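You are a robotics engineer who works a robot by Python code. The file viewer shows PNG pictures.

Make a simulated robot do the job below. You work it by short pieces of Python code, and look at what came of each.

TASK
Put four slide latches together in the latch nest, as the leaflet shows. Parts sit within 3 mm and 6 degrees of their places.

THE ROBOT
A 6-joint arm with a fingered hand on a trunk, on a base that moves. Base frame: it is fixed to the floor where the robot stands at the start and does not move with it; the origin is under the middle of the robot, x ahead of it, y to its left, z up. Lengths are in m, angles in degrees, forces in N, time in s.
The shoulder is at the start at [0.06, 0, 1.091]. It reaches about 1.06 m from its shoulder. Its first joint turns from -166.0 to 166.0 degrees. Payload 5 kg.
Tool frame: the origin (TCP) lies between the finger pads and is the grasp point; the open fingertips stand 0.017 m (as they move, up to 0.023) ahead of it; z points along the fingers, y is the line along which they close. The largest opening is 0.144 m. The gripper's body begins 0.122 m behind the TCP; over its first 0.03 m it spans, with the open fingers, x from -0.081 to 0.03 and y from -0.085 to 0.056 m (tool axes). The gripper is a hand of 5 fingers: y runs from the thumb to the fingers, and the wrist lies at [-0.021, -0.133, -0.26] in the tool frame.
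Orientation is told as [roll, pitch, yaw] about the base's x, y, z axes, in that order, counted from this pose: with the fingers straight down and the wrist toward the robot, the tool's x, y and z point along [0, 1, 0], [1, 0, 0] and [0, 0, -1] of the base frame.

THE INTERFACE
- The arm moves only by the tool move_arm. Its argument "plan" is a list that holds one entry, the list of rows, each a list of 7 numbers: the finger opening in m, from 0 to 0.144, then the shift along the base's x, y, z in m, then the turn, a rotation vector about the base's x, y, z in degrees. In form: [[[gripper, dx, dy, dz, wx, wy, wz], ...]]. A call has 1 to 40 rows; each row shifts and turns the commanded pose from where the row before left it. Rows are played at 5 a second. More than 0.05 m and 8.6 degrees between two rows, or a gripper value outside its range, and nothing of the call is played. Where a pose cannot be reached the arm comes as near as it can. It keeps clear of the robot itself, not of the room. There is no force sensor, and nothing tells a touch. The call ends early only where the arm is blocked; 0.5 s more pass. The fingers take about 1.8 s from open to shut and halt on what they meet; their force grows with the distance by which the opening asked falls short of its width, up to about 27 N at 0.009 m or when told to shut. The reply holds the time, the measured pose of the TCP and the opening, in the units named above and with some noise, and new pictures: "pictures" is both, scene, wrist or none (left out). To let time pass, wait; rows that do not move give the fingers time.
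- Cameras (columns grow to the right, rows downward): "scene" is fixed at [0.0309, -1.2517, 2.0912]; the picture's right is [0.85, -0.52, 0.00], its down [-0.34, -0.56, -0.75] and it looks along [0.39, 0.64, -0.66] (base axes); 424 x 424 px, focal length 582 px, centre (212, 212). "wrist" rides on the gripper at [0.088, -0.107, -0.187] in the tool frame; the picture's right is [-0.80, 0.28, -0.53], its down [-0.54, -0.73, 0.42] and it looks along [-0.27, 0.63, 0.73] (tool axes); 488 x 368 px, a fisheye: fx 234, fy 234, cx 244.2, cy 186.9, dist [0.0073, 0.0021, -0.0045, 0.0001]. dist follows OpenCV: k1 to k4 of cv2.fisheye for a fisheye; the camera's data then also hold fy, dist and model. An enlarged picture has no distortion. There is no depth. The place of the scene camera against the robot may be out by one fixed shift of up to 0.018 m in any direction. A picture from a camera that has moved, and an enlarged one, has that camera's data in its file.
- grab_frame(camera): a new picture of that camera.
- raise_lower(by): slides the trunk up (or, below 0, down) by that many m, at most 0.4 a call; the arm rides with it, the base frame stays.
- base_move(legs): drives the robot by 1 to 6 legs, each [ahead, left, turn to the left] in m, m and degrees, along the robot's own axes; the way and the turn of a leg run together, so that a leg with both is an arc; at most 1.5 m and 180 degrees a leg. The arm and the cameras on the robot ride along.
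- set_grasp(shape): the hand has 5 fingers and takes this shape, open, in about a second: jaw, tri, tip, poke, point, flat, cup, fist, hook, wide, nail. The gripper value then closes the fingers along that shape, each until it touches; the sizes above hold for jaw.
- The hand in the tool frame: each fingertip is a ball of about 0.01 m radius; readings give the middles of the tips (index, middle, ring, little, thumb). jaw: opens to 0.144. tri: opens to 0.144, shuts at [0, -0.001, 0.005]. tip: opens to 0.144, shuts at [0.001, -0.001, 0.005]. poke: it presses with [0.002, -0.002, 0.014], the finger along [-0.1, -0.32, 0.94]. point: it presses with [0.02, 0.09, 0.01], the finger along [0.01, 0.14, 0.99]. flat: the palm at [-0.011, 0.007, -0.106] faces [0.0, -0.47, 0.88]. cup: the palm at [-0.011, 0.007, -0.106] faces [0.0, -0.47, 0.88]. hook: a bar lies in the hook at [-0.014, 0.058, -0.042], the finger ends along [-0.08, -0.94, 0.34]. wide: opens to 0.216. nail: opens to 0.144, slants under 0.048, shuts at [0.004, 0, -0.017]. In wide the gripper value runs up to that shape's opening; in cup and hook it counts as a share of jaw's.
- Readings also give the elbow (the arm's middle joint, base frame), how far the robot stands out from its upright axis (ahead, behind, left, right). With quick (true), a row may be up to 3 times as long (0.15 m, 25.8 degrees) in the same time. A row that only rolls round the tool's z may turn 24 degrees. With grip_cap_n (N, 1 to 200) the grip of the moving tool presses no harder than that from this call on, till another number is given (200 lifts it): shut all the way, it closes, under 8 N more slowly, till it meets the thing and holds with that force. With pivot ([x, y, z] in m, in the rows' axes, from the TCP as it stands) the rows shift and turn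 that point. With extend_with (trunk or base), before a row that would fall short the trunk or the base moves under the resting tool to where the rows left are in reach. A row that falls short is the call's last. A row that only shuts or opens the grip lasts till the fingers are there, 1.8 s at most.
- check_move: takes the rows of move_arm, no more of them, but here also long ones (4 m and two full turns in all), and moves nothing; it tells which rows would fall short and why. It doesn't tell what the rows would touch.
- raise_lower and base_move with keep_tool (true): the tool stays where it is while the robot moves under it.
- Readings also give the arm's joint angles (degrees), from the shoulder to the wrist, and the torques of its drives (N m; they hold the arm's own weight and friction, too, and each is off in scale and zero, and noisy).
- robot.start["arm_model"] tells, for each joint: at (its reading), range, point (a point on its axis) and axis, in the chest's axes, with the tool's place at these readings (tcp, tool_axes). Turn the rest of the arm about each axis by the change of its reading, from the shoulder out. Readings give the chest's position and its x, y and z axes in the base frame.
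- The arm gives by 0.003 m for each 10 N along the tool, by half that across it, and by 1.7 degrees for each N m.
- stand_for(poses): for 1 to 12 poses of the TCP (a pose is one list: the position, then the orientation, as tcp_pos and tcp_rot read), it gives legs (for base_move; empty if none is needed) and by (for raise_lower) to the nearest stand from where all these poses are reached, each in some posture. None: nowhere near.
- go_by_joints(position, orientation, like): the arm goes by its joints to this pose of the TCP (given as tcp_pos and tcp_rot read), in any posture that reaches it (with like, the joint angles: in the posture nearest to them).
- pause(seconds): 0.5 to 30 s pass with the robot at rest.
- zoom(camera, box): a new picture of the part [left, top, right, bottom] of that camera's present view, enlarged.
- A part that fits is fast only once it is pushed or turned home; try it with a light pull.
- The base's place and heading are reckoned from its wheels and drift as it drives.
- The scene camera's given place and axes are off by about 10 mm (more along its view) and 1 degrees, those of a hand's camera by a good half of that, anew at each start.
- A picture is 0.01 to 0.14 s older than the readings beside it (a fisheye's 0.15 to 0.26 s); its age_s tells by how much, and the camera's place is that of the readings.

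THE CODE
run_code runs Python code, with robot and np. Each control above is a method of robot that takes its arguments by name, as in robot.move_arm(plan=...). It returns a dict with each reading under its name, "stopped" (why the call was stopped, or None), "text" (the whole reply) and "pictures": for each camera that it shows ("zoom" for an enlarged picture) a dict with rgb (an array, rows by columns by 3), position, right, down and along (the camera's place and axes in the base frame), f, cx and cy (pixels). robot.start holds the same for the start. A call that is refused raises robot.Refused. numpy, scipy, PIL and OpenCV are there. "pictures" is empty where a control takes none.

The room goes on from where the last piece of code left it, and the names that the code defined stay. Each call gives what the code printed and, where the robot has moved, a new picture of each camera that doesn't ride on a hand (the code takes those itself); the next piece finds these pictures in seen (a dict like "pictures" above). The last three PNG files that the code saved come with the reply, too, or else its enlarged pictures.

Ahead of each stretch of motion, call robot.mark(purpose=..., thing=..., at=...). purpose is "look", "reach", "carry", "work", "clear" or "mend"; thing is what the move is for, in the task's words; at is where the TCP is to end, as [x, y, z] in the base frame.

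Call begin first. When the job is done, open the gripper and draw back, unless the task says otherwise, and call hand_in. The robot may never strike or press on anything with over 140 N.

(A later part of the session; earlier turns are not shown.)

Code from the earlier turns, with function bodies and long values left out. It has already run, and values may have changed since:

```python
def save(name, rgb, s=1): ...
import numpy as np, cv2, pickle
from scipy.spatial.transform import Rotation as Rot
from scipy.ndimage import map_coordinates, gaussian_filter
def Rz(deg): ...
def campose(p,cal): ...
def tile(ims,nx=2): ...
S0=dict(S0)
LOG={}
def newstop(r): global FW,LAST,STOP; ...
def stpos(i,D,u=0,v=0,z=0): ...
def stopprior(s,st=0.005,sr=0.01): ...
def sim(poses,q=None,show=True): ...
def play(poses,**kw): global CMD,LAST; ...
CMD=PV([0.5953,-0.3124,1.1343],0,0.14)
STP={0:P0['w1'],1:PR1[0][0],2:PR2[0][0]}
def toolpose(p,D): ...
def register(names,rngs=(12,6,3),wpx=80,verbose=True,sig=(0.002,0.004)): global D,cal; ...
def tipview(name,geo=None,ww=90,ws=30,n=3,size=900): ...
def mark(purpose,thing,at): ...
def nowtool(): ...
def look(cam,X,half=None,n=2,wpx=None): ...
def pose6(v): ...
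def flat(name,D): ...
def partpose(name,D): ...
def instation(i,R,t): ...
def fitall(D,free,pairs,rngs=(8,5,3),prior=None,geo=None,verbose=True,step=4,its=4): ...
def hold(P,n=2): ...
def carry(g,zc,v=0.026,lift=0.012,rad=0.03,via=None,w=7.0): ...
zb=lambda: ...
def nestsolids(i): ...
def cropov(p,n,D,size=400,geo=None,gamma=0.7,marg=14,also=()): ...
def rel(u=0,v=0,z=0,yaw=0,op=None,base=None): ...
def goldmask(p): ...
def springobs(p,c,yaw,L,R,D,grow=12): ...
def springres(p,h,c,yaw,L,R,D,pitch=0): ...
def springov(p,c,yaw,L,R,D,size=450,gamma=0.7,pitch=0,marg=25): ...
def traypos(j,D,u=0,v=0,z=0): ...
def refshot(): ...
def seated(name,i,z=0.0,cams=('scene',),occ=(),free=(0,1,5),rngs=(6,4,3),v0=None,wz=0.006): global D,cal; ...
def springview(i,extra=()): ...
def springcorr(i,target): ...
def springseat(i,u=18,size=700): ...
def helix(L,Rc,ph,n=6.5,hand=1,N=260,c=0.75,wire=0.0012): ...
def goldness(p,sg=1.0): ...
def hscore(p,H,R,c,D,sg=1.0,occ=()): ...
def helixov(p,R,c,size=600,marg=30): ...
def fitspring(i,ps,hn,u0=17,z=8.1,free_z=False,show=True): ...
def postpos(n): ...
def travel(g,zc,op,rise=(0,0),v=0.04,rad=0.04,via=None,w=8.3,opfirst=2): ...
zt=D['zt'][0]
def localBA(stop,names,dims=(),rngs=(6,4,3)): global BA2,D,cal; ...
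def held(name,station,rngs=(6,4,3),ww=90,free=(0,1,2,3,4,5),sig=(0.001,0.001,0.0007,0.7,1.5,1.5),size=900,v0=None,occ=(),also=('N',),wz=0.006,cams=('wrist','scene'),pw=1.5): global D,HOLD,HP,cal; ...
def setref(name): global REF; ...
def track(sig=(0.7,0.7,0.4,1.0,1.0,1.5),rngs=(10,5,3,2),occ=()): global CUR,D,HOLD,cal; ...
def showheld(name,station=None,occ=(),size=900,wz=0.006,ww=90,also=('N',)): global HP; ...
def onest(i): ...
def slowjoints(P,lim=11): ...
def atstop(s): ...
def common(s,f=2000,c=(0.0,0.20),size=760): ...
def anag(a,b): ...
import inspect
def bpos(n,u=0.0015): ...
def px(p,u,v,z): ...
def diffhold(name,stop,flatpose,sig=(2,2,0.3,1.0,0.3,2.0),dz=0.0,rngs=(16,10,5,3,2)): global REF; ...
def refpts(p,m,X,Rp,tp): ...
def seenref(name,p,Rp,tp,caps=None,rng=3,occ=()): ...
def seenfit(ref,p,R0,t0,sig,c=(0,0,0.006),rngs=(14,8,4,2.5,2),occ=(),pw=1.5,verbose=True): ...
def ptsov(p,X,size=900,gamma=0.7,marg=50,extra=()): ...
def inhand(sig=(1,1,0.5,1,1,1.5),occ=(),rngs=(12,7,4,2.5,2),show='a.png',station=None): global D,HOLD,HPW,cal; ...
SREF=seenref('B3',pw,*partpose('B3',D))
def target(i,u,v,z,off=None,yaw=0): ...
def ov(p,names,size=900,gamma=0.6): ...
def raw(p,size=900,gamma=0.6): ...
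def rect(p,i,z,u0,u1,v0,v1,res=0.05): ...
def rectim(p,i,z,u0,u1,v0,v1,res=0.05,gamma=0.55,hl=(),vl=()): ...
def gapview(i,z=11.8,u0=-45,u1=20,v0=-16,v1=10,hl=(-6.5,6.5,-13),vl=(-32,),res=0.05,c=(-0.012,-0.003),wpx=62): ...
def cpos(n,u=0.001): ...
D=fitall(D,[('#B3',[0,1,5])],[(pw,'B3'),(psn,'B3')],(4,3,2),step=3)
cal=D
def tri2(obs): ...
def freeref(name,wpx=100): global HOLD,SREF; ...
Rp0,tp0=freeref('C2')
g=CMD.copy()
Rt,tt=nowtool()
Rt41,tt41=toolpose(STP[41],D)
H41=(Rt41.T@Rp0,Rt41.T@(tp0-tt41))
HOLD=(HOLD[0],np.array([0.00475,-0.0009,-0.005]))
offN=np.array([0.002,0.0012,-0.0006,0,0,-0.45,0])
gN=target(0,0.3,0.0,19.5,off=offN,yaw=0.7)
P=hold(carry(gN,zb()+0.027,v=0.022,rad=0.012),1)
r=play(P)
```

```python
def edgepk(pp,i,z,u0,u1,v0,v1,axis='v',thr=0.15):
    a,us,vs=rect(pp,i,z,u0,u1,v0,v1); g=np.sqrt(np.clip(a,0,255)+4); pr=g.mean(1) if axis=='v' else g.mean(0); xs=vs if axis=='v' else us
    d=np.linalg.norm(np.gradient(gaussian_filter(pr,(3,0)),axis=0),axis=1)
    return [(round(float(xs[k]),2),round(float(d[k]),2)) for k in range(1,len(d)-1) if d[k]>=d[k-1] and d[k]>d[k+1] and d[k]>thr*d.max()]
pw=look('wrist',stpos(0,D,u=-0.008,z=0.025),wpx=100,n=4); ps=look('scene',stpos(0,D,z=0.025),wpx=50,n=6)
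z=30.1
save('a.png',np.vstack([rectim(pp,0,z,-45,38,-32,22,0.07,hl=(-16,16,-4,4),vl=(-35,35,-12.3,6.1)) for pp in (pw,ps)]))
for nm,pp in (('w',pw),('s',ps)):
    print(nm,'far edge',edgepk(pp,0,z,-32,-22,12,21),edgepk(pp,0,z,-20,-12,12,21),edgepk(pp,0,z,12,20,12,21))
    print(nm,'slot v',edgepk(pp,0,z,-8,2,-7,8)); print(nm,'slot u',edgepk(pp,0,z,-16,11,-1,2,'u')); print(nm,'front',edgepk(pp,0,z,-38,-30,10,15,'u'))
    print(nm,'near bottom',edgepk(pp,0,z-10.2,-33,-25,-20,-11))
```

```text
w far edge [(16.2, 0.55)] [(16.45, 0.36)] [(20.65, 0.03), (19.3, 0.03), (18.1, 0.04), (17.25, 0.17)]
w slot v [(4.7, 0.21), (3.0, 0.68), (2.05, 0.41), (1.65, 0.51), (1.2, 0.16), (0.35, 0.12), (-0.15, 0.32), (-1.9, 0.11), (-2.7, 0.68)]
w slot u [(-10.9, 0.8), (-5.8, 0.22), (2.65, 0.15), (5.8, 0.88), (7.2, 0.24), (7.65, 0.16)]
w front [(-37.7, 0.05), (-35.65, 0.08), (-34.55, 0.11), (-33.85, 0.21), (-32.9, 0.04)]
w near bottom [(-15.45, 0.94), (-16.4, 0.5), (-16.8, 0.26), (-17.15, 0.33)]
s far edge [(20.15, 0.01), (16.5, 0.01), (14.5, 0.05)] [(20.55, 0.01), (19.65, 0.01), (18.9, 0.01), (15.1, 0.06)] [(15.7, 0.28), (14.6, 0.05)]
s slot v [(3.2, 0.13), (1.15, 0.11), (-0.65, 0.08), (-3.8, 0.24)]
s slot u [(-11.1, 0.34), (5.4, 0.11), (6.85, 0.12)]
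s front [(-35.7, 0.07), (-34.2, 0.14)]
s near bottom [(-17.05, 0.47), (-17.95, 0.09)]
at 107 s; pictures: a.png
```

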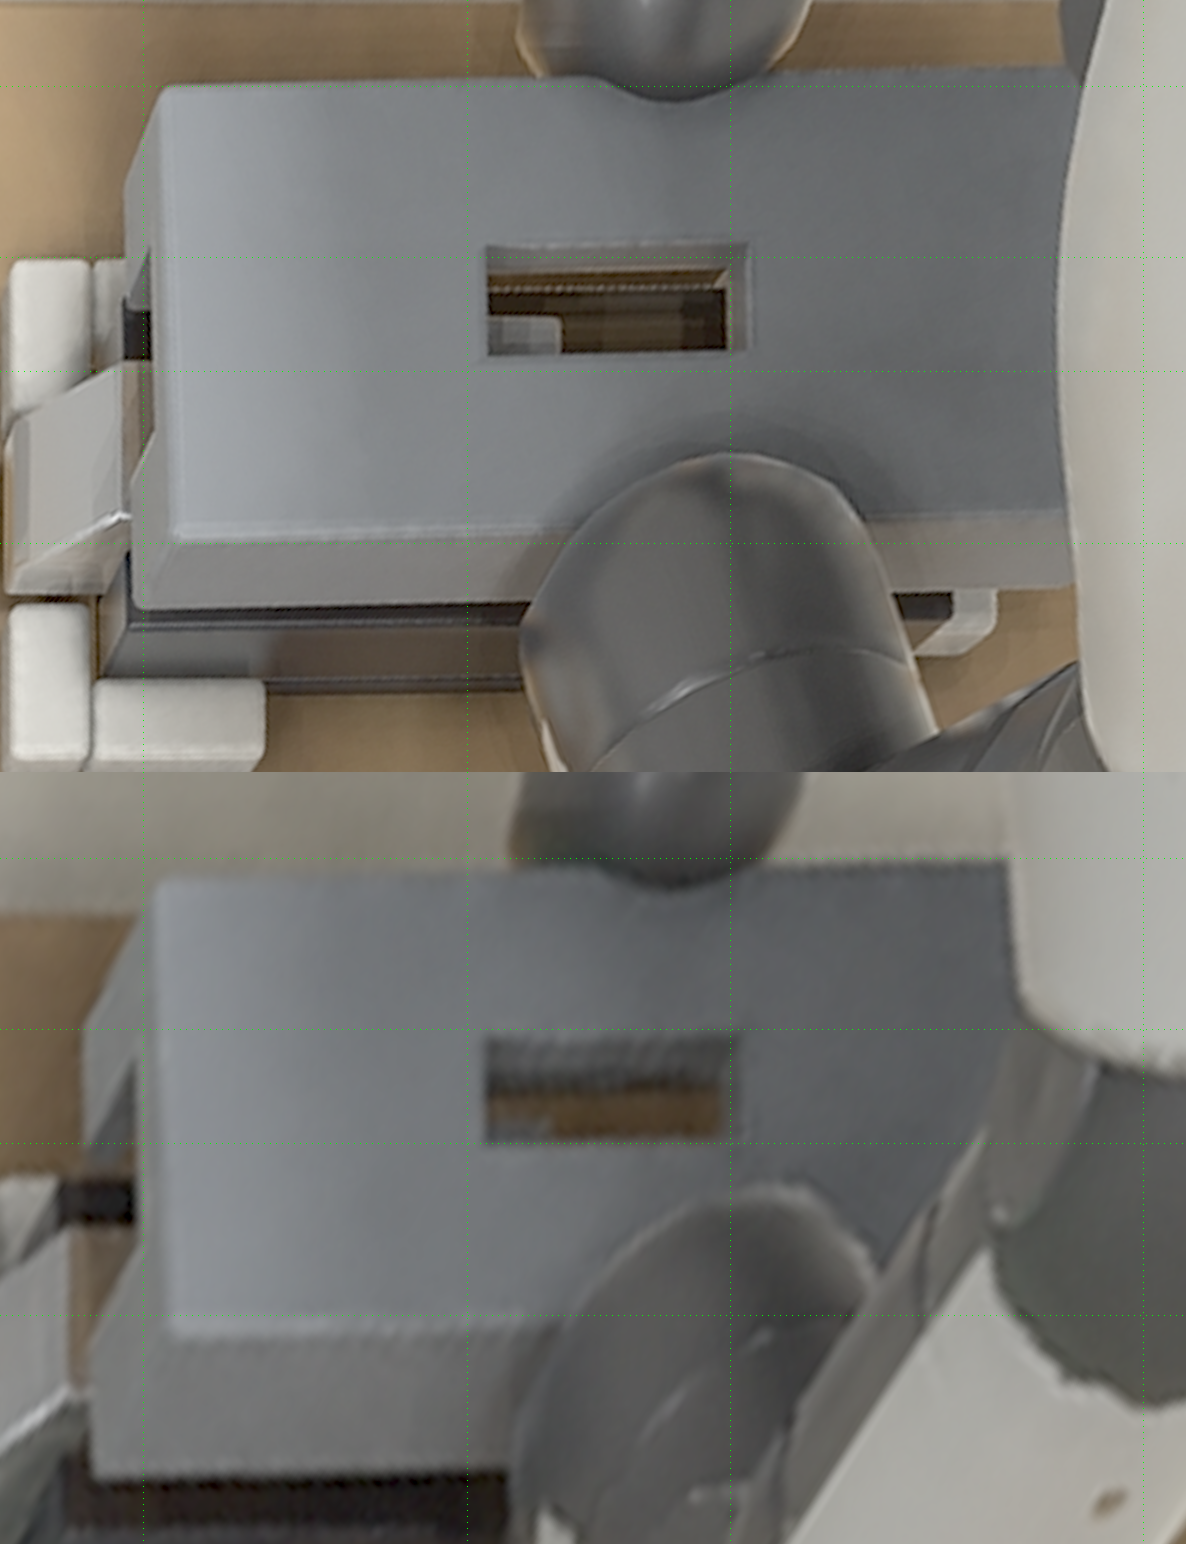

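```python
pw=look('wrist',stpos(0,D,u=-0.02,v=-0.005,z=0.015),wpx=100,n=4); ps=look('scene',stpos(0,D,u=-0.01,z=0.015),wpx=50,n=6)
for nm,pp in (('w',pw),('s',ps)):
    print(nm,'side block top, far edge (-13.6)',edgepk(pp,0,4.8,-30,-22,-16,-11)); print(nm,'side block bottom near edge (-19.9)',edgepk(pp,0,0,-30,-22,-23,-17))
    print(nm,'stop block top far (5.9)',edgepk(pp,0,8.8,-47,-43,3,9),' bottom near (-5.9)',edgepk(pp,0,0,-47,-43,-9,-3))
    print(nm,'stop block u',edgepk(pp,0,8.8,-44,-38,-3,3,'u'))
    print(nm,'board far edge (44.4)',edgepk(pp,0,0,-50,-40,40,49))
    print(nm,'housing near top edge',edgepk(pp,0,11.8,-28,-20,-16,-10))
    print(nm,campose(pp,D)[1], Rz(D['@N'][2]).T@(campose(pp,D)[1]-stpos(0,D)))
save('a.png',np.vstack([rectim(pp,0,4.8,-55,10,-26,22,0.07,hl=(-19.9,-13.6,13.6,19.9),vl=(-32.6,-38.9,-18.6)) for pp in (pw,ps)]))
```

```text
w side block top, far edge (-13.6) [(-12.05, 0.12), (-12.55, 0.12), (-13.05, 0.14), (-13.55, 0.72)]
w side block bottom near edge (-19.9) [(-17.95, 0.39), (-19.4, 0.72), (-19.9, 0.12)]
w stop block top far (5.9) [(5.95, 0.87)]  bottom near (-5.9) [(-5.3, 0.52), (-5.8, 0.24)]
w stop block u [(-41.25, 1.34), (-40.3, 0.78), (-38.3, 0.26)]
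w board far edge (44.4) [(44.4, 0.39), (43.8, 0.17)]
w housing near top edge [(-11.35, 1.01), (-12.35, 0.52), (-12.75, 0.26), (-13.15, 0.33)]
w [ 0.4816 -0.0517  1.0662] [-0.0817 -0.1088  0.2058]
s side block top, far edge (-13.6) [(-12.45, 0.1), (-13.45, 0.48)]
s side block bottom near edge (-19.9) [(-19.0, 0.26), (-20.1, 0.05)]
s stop block top far (5.9) [(7.0, 0.08), (5.9, 0.47)]  bottom near (-5.9) [(-4.85, 0.18), (-6.0, 0.08), (-7.9, 0.03)]
s stop block u [(-41.3, 0.46)]
s board far edge (44.4) [(44.0, 0.19), (42.95, 0.03)]
s housing near top edge [(-12.2, 0.15), (-13.35, 0.03)]
s [ 0.0352 -1.2386  2.0815] [-0.6501 -1.2423  1.221 ]
at 107 s; pictures: a.png
```

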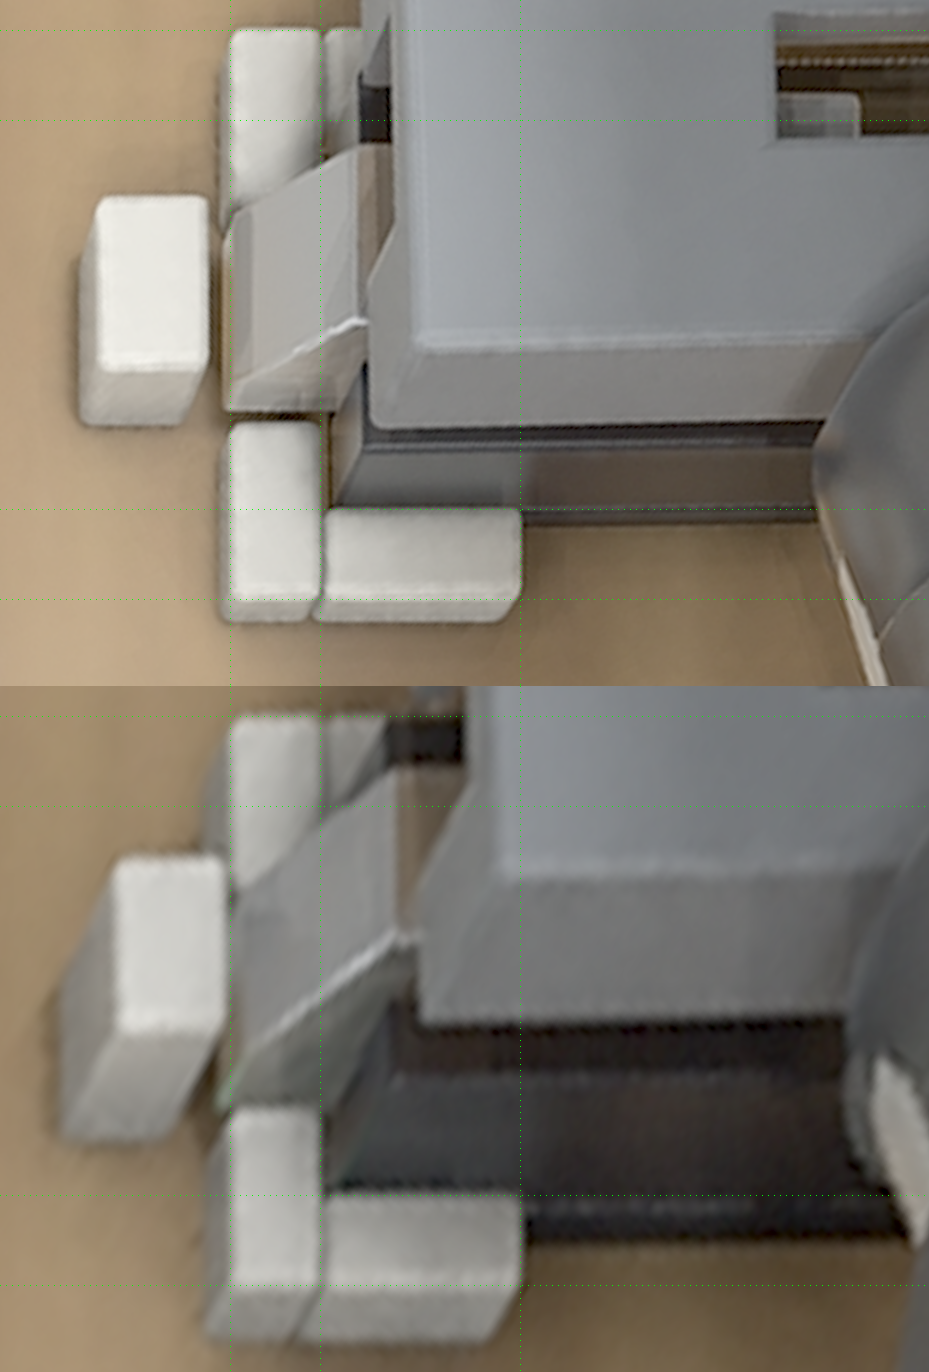

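```python
v_in=D['#C2'].copy(); Hin=(HOLD[0].copy(),HOLD[1].copy())
pw=look('wrist',stpos(0,D,u=-0.008,z=0.025),wpx=100,n=4); ps=look('scene',stpos(0,D,z=0.025),wpx=50,n=8)
for cams in ((pw,),(pw,ps)):
    G=fitall(D,[('#C2',[0,1,2,3,4,5])],[(p,'C2') for p in cams],(10,6,4,3,2),step=3,prior=lambda G:(G['#C2']-v_in)/np.array([.01,.01,.01,2,2,3]))
    print(np.round(instation(0,*partpose('C2',G)),2))
save('a.png',tile([cropov(p,'C2',G,900,gamma=0.7,marg=30) for p in (pw,ps)],2))
tv=tipview(None,ww=100,ws=40)
r=robot.grab_frame(camera='wrist'); print(r['text'][:200]); print(ps['position'],S0['position'])
```

```text
C2/w:303/312:0.27
[ 2.15  2.59 17.51  1.34 -0.27  1.31]
C2/w:303/313:0.23 C2/s:141/153:0.50
[ 2.18  2.63 17.42  1.39 -0.13  1.36]
taken
[ 0.0309 -1.2517  2.0912] [ 0.0309 -1.2517  2.0912]
at 107 s; pictures: a.png, b.png
```

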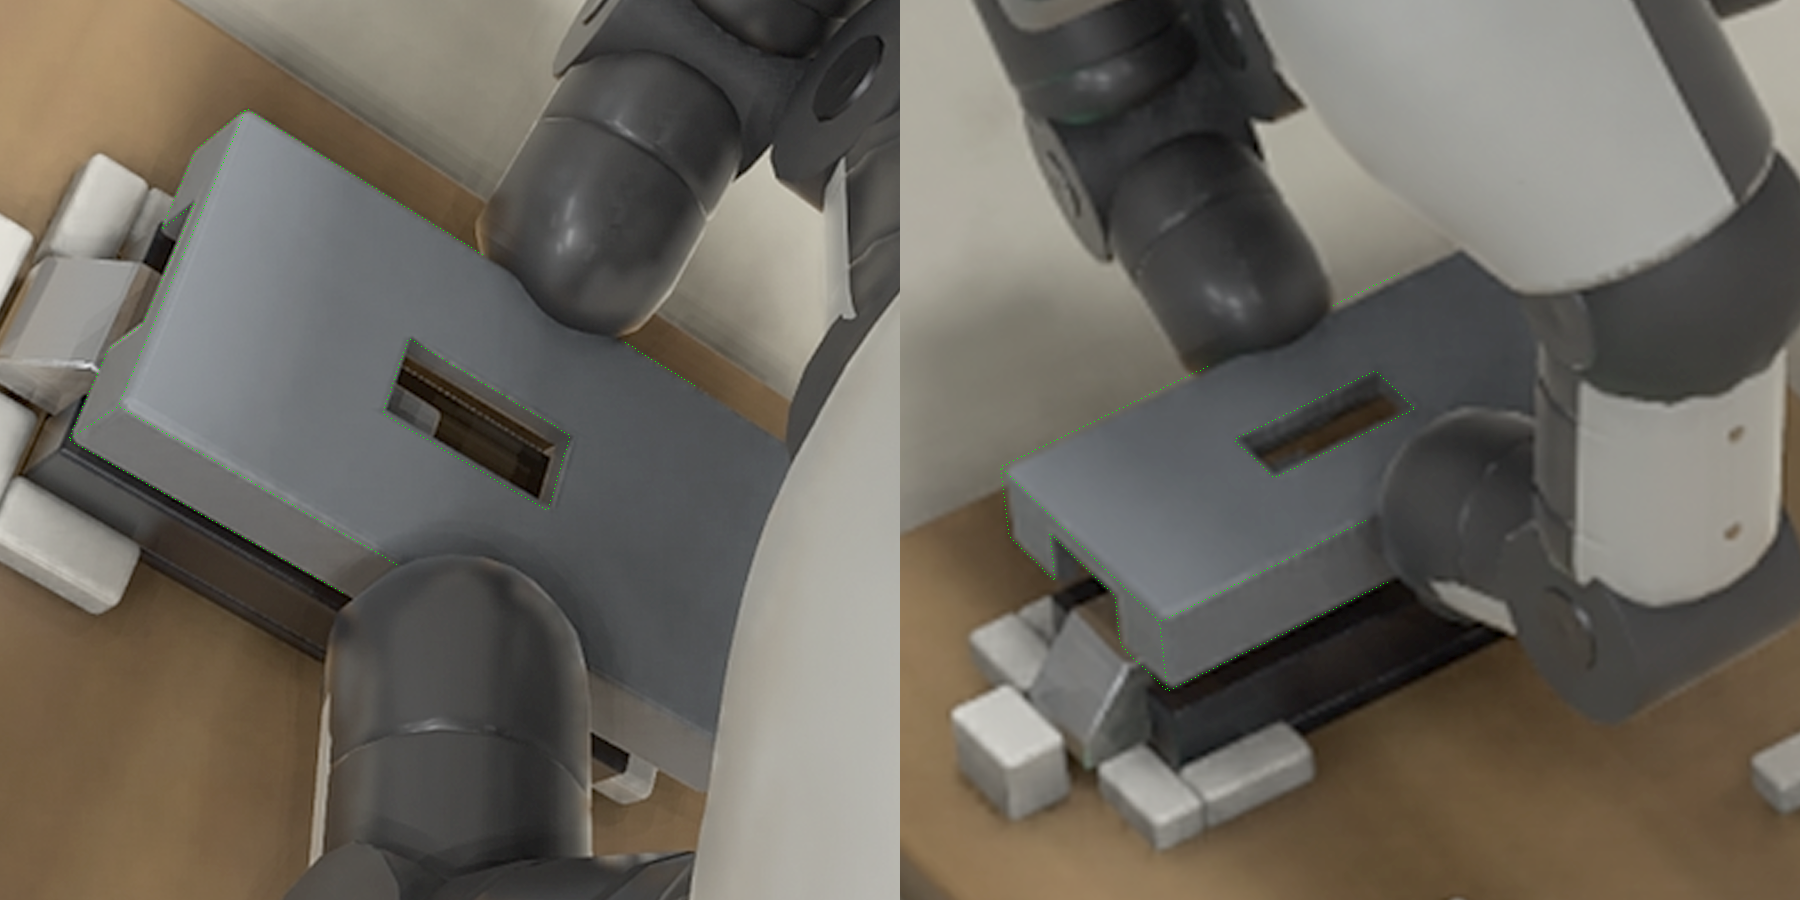

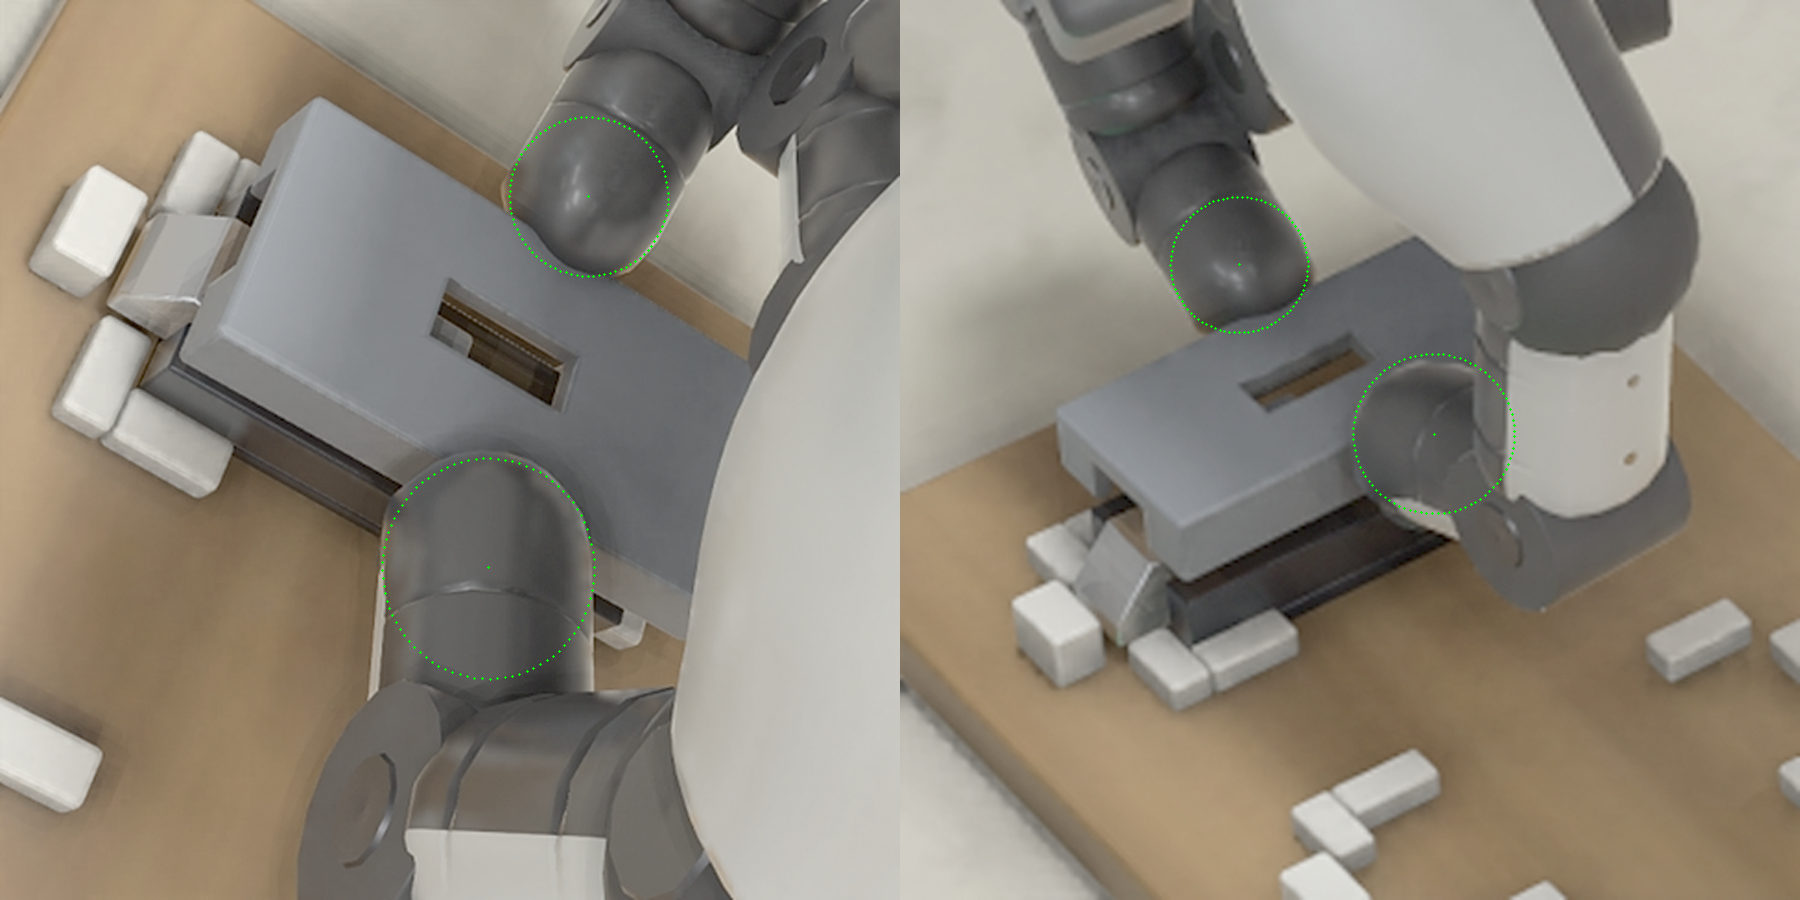

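```python
Gfit=G['#C2'].copy()
HOLD=(Hin[0].copy(),Hin[1].copy()); x=inhand((8,8,8,5,5,5),station=0,show=None)
# scale-only fits of the free cover at stops 40 and 41
for s in (40,41):
    p=[q for q,n in LOG[s]['prs'] if n=='C2'][0]; G=dict(D); v0=np.r_[D['@C2'][:2],zt,0,0,D['@C2'][2]]; G['#C2']=v0.copy()
    G=fitall(G,[('#C2',[0,1,2,3,4,5])],[(p,'C2')],(6,4,3,2),step=3,prior=lambda G:(G['#C2']-v0)/np.array([.01,.01,.01,2,2,3]))
    Rs,ts=toolpose(STP[s],D); print(s,np.round((G['#C2']-v0)*[1000,1000,1000,1,1,1],2),'in tool',np.round(Rs.T@(G['#C2'][:3]-ts)*1000,2))
Rt,tt=nowtool(); print('now in tool',Rt.T@(Gfit[:3]-tt)*1000)
for s in (36,37,38,39,40,41,42,43):
    Rs,ts=toolpose(STP[s],D); print(s,np.round((ts-np.array(LOG[s]['r']['tcp_pos']))*1000,1),np.round(STP[s]['position']-LOG[s]['cam'][0],4), STP[s]['stop'])
print(np.round(tt,4),np.round(toolpose(STP[43],D)[1],4))
save('s.png',np.zeros((8,8,3),np.uint8))
```

```text
change (mm,deg, part axes) [ 0.07  0.13 -0.19  0.14 -0.06  0.  ] n 266 / 301 med 0.21
in tool [ 4.35 -0.6  -4.48] world [ 0.5527  0.0664  0.8801  0.3178 -0.2451  7.2182]
in station [ 1.41  1.19 19.7   0.32 -0.25  1.19]
C2/w:379/446:0.28
40 [-0.27 -0.02 -0.05 -1.36  1.21  0.98] in tool [ 4.26 -1.13 11.65]
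C2/w:406/458:0.27
41 [-0.04  0.3  -0.55 -0.94  0.9   0.79] in tool [ 4.47 -1.24 -3.15]
now in tool [ 3.5832  0.8246 -2.1996]
36 [1.4 0.7 0.5] [0. 0. 0.] 36
37 [1.9 0.1 0.4] [0. 0. 0.] 37
38 [2.4 0.5 0.3] [0. 0. 0.] 38
39 [1.  0.3 0.4] [0. 0. 0.] 39
40 [1.5 0.8 0.6] [0. 0. 0.] 40
41 [1.3 0.7 0.4] [0. 0. 0.] 41
42 [ 1.7 -0.  -1.9] [0. 0. 0.] 42
43 [1.3 0.5 1.6] [0. 0. 0.] 43
[0.5569 0.0675 0.8757] [0.5569 0.0675 0.8757]
at 107 s; pictures: s.png
```

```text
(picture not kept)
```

```python
src='''
def stereo(name,i,occ=(),rngs=(8,5,3,2),wpx=100,swpx=50,cz=0.008,show=True,zprior=None,its=2,size=800):
    """level part: place from each camera alone at the present height, then where the two rays meet"""
    global D,cal,HOLD,HP
    v=D['#'+name].copy(); c=v[:3]+[0,0,cz]
    HP=[look('wrist',c-Rz(D['@N'][2])@np.array([0.006 if name[0] in 'CH' else 0,0,0]),wpx=wpx,n=4),look('scene',c,wpx=swpx,n=8)]
    for p in HP: p['occ']=(nestsolids(i) if i is not None else [])+[s for o in occ for s in flat(o,D)[1]]
    for it in range(its):
        out=[]
        for p in HP:
            G=dict(D); G['#'+name]=v.copy(); G=fitall(G,[('#'+name,[0,1,5])],[(p,name)],rngs if it==0 else rngs[-2:],step=3,verbose=it==its-1); out.append(G['#'+name])
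        k=[(lambda d:d[:2]/d[2])(campose(p,D)[1]-(o[:3]+[0,0,cz])) for p,o in zip(HP,out)]
        dk=k[0]-k[1]; dz=float((out[1][:2]-out[0][:2])@dk/(dk@dk)); miss=(out[1][:2]+k[1]*dz-out[0][:2]-k[0]*dz)*1000
        if zprior is not None and it==its-1: dz=0.5*dz+0.5*(zprior-v[2])
        v=np.r_[out[0][:2]+k[0]*dz,v[2]+dz,v[3:5],out[0][5]]
    D['#'+name]=v; cal=D; Rt,tt=nowtool(); Rp,tp=pose6(v); HOLD=(Rt.T@Rp,Rt.T@(tp-tt))
    print('yaws',np.round([o[5]-D['@N'][2] for o in out],2),'miss',np.round(miss,2),'in tool',np.round(HOLD[1]*1000,1))
    if i is not None: print('in station',np.round(instation(i,Rp,tp),2))
    if show: save('b.png',tile([cropov(p,name,D,size,gamma=0.7,marg=35,also=tuple(occ)) for p in HP],2))
'''
open('lib9.py','w').write(src); exec(src)
D['#C2']=Gfit.copy(); D['#C2'][3:5]=[0.5,0]
stereo('C2',0)
```

```text
C2/w:300/309:0.48
C2/s:139/152:0.34
yaws [1.59 1.2 ] miss [ 0.48 -0.04] in tool [ 3.5  1.2 -1.5]
in station [ 2.26  2.97 16.72  0.5   0.    1.59]
at 107 s; pictures: b.png
```

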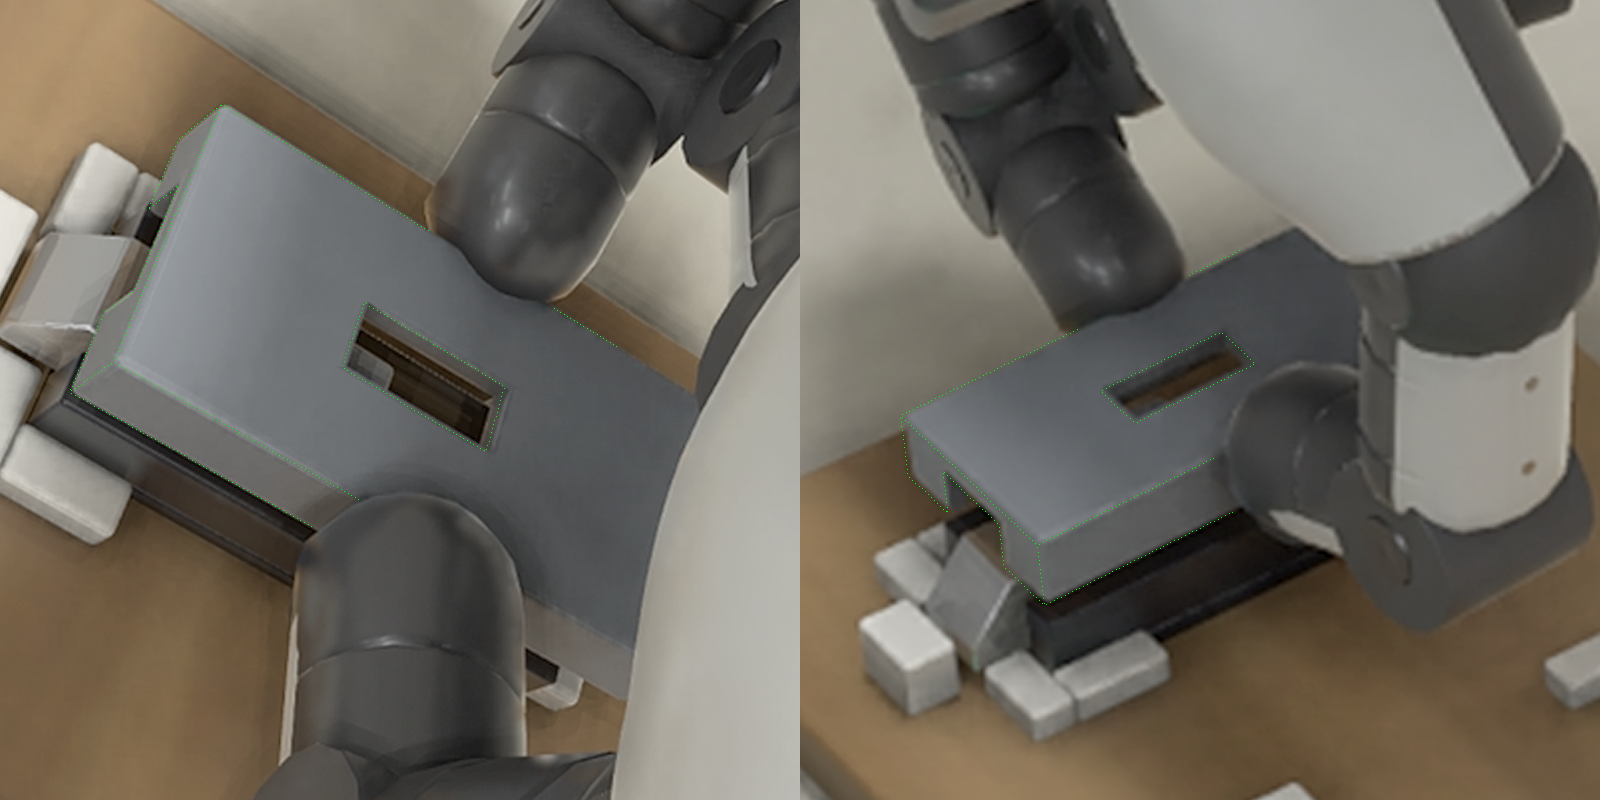

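```python
b0=CMD.copy(); du,dv,dy=-1.9,-2.6,-0.7
P=np.array([rel(du*0.5,dv*0.5,1.2,dy*0.5,base=b0),rel(du,dv,1.2,dy,base=b0),rel(du,dv,0,dy,base=b0),rel(du,dv,-2.0,dy,base=b0),rel(du,dv,-3.8,dy,base=b0)])
r=play(hold(P,1)); newstop(r)
prs,off=register([('N',0),('N',1),('N',2),('N',3)])
D['#C2']=np.r_[stpos(0,D,0.0003,0,0.0135),0.5,0,D['@N'][2]+0.7]
stereo('C2',0,occ=('B3',))
```

```text
t 108.0 tcp-cmd mm [0.8 1.8 0.4] rot [ 0.3 -0.2 -0.2] open 0.0268 tips [0.0038, 0.0227, -0.0157] [0.0025, -0.0261, -0.0176]
stop 44 tcp [0.5535, 0.0643, 0.8721] [0.3, -0.2, 95.6] open 0.0268 cam in tool [  86.9859 -107.8688 -187.9248]
N/w:342/445:0.54 N/w:572/618:0.52 N/w:721/727:0.33 N/w:772/774:0.46
stopcorr [ 0.2 -0.1  0.3  1.9 -1.5  1. ] true-cmd [ 2.34  1.32  1.66  0.05 -0.29 -0.2 ]
C2/w:258/321:0.52
C2/s:79/155:0.48
yaws [-3.25 -3.07] miss [ 0.26 -0.02] in tool [ 5.5 -1.3 -6.5]
in station [-2.02 -2.86 19.42  0.5   0.   -3.25]
at 108 s; pictures: scene, b.png
```

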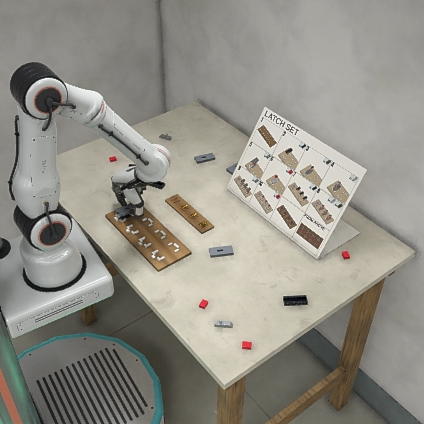

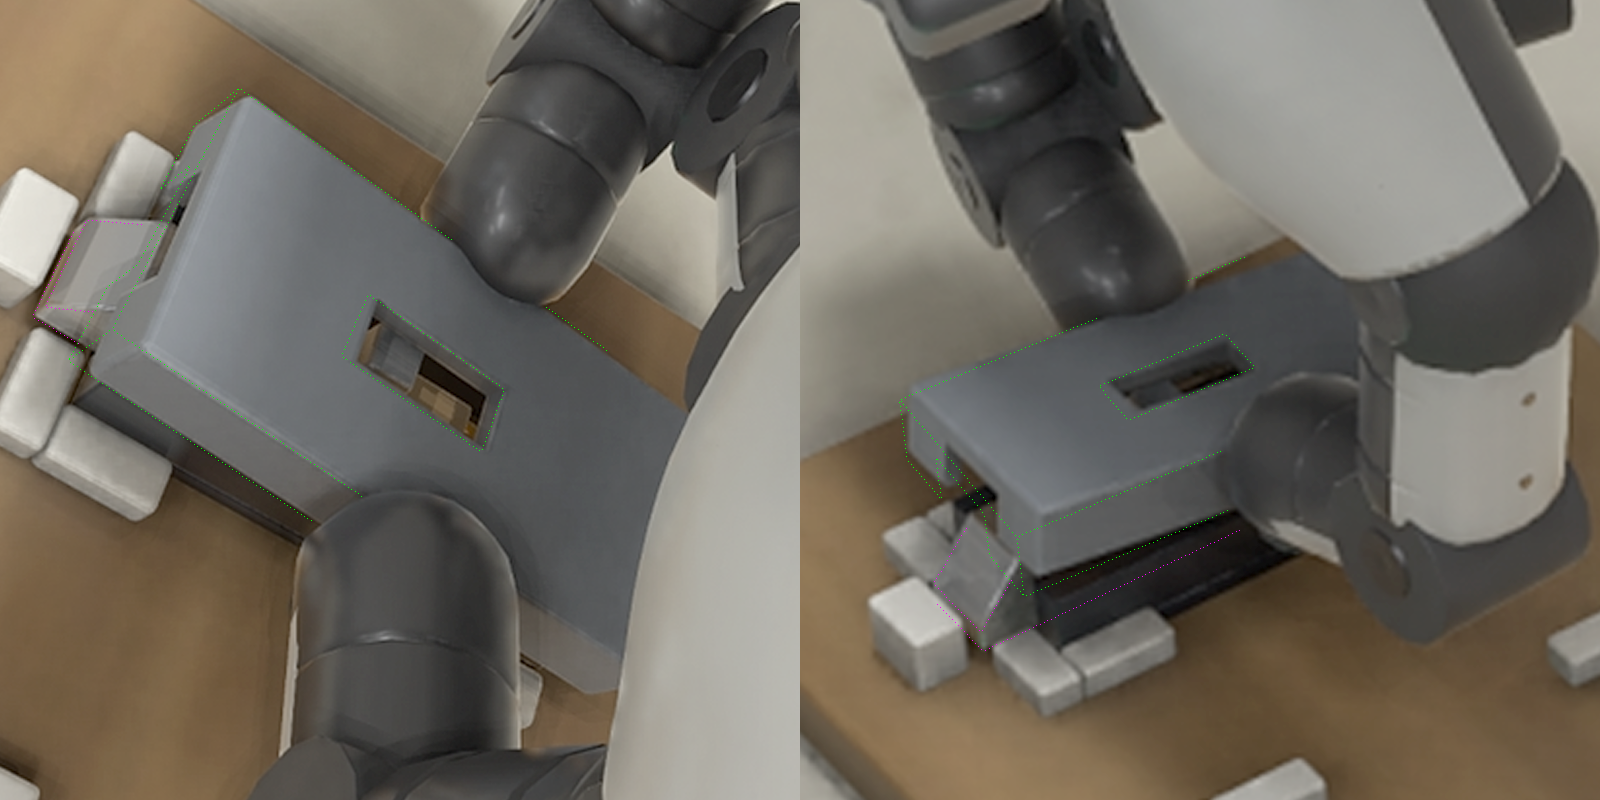

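```python
pw,ps=HP
for p in HP: p['occ']=[]
res=[]
for z0,pi in ((17,4),(18,5),(16,3)):
    G=dict(D); v0=np.r_[stpos(0,D,0.0,-0.0005,z0/1000),0,pi,D['@N'][2]+0.5]; G['#C2']=v0.copy()
    G=fitall(G,[('#C2',[0,1,2,3,4,5])],[(p,'C2') for p in HP],(16,10,6,4,3,2),step=3,prior=lambda G:(G['#C2']-v0)/np.array([.01,.01,.01,4,6,4]))
    print(np.round(instation(0,*partpose('C2',G)),2))
save('a.png',tile([cropov(p,'C2',G,900,gamma=0.7,marg=30) for p in (pw,ps)],2))
p1=look('wrist',stpos(0,D,u=-0.004,z=0.027),wpx=36,n=4); p2=look('scene',stpos(0,D,u=-0.004,z=0.027),wpx=14,n=10)
save('b.png',np.vstack([rectim(pp,0,25,-18,12,-8,10,0.03,hl=(-3.2,2.8),vl=(-9.2,-3.2)) for pp in (p1,p2)]))
```

```text
C2/w:282/313:0.16 C2/s:151/155:0.70
[-1.58 -2.28 18.31 -1.59  5.37  0.11]
C2/w:282/313:0.16 C2/s:151/155:0.70
[-1.58 -2.28 18.31 -1.59  5.37  0.11]
C2/w:283/313:0.16 C2/s:151/155:0.71
[-1.58 -2.28 18.31 -1.59  5.37  0.11]
at 108 s; pictures: a.png, b.png
```

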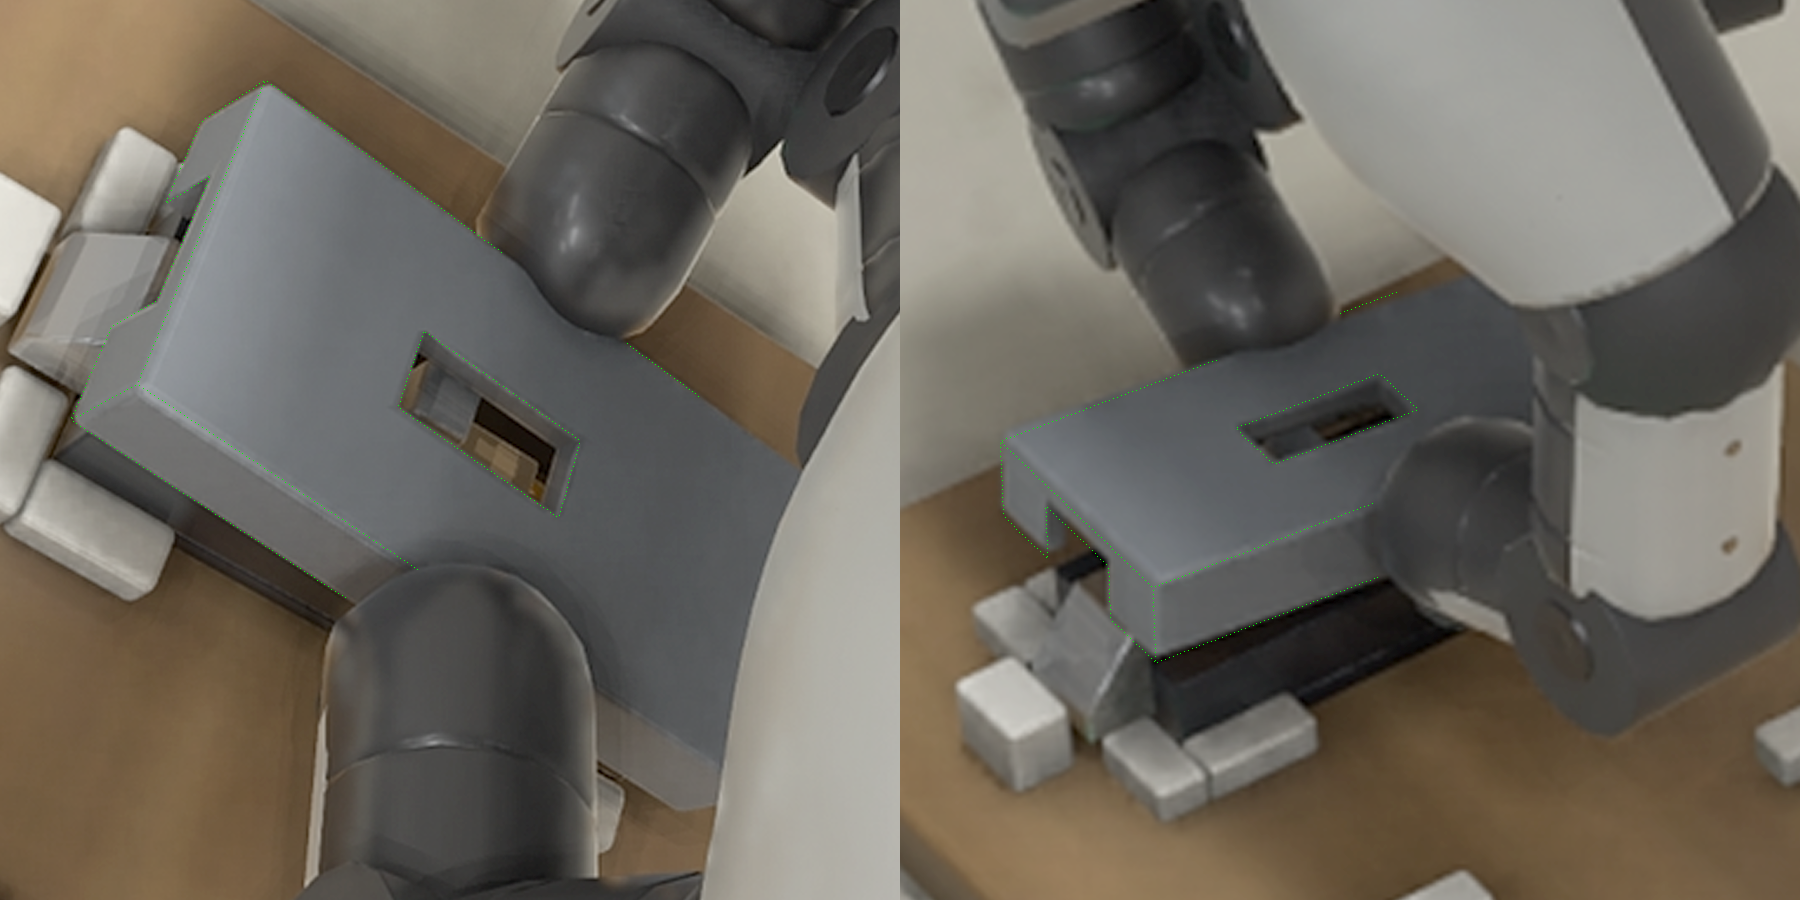

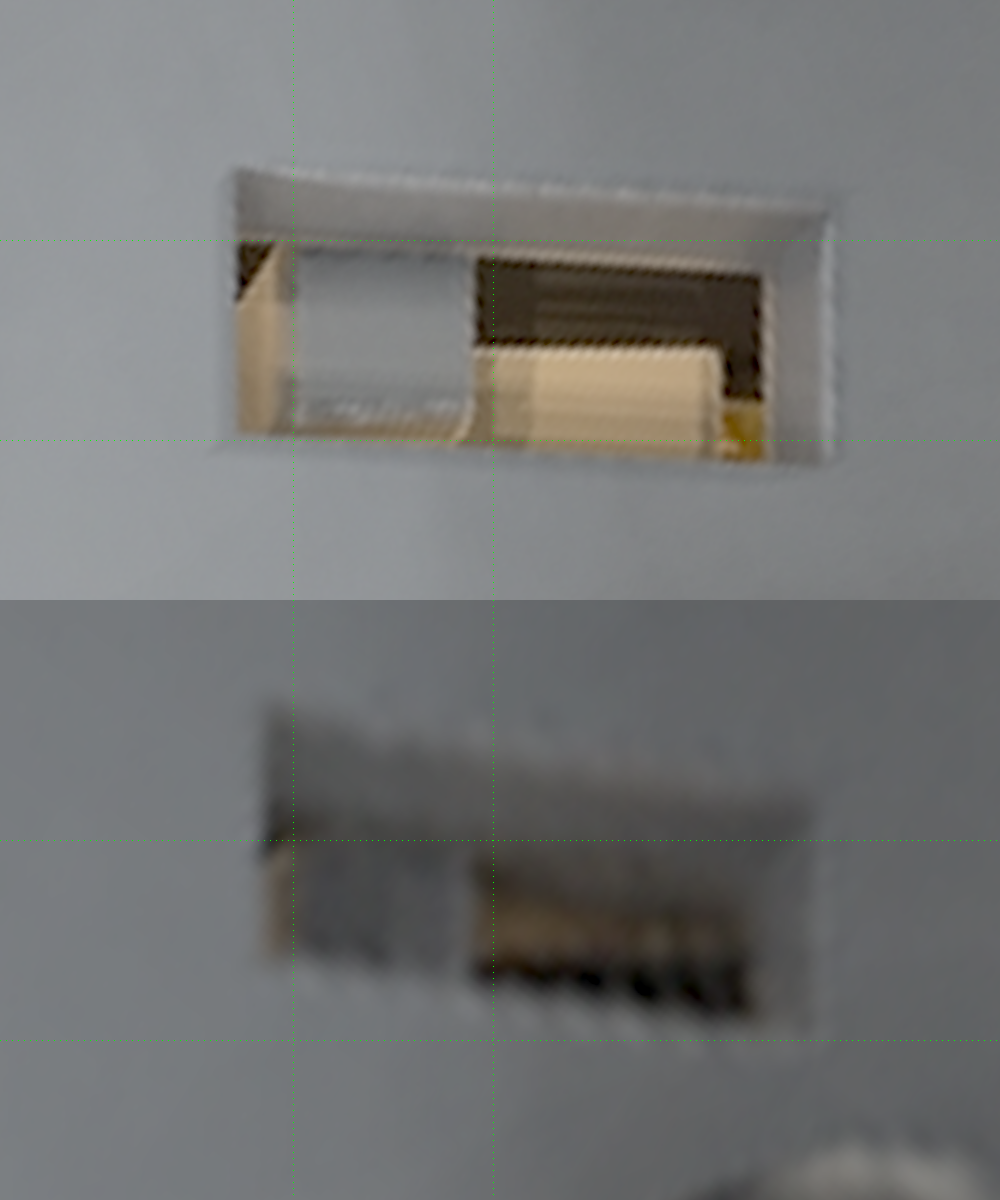

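```python
b0=CMD.copy(); du,dv=0.7,1.6
P=np.array([rel(du*0.3,dv*0.3,2.2,0,base=b0),rel(du,dv,3.2,0,base=b0),rel(du,dv,2.2,0,base=b0),rel(du,dv,0.6,0,base=b0)])
r=play(hold(P,1)); newstop(r)
prs,off=register([('N',0),('N',1),('N',2),('N',3)])
def fit6(name,i,starts,sig=(.01,.01,.01,3,6,4),rngs=(16,10,6,4,3,2),occ=(),zc=0.022,wpx=100,swpx=50,size=800):
    global D,cal,HP,HOLD
    HP=[look('wrist',stpos(i,D,u=-0.008,z=zc),wpx=wpx,n=4),look('scene',stpos(i,D,z=zc),wpx=swpx,n=8)]
    for p in HP: p['occ']=[s for o in occ for s in flat(o,D)[1]]
    for u,v,z,pi,ya in starts:
        G=dict(D); v0=np.r_[stpos(i,D,u/1000,v/1000,z/1000),0,pi,D['@N'][2]+ya]; G['#'+name]=v0.copy()
        G=fitall(G,[('#'+name,[0,1,2,3,4,5])],[(p,name) for p in HP],rngs,step=3,prior=lambda G:(G['#'+name]-v0)/np.array(sig))
        print(np.round(instation(i,*partpose(name,G)),2))
    D=G; cal=D; Rt,tt=nowtool(); Rp,tp=partpose(name,D); HOLD=(Rt.T@Rp,Rt.T@(tp-tt))
    save('a.png',tile([cropov(p,name,G,size,gamma=0.7,marg=30) for p in HP],2))
def slotview(i,z=25):
    p1=look('wrist',stpos(i,D,u=-0.004,z=z/1000),wpx=36,n=4); p2=look('scene',stpos(i,D,u=-0.004,z=z/1000),wpx=16,n=10)
    save('b.png',np.vstack([rectim(pp,i,z,-18,12,-10,8,0.035,hl=(-3,3),vl=(-9.2,-3.2)) for pp in (p1,p2)]))
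fit6('C2',0,[(-0.5,0,16.5,4,0.3),(-0.5,0,16,2,0.3)]); slotview(0)
```

```text
t 109.1 tcp-cmd mm [ 2.2  0.6 -1.8] rot [ 0.2  0.  -0. ] open 0.0264 tips [0.0038, 0.0227, -0.0157] [0.0025, -0.0261, -0.0176]
stop 45 tcp [0.5554, 0.0648, 0.8705] [0.2, 0.0, 95.8] open 0.0264 cam in tool [  87.6339 -107.1593 -188.7953]
N/w:339/446:0.46 N/w:580/630:0.51 N/w:710/721:0.30 N/w:771/773:0.48
stopcorr [ 0.3  0.1  0.2  3.3 -0.1 -0.3] true-cmd [ 2.81  1.2   0.21  0.15 -0.24 -0.19]
C2/w:288/313:0.24 C2/s:147/151:0.44
[ 0.91  0.16 15.12  0.71  0.12  0.66]
C2/w:290/315:0.25 C2/s:145/151:0.47
[ 0.91  0.07 15.25  0.8  -0.25  0.38]
at 109 s; pictures: scene, a.png, b.png
```

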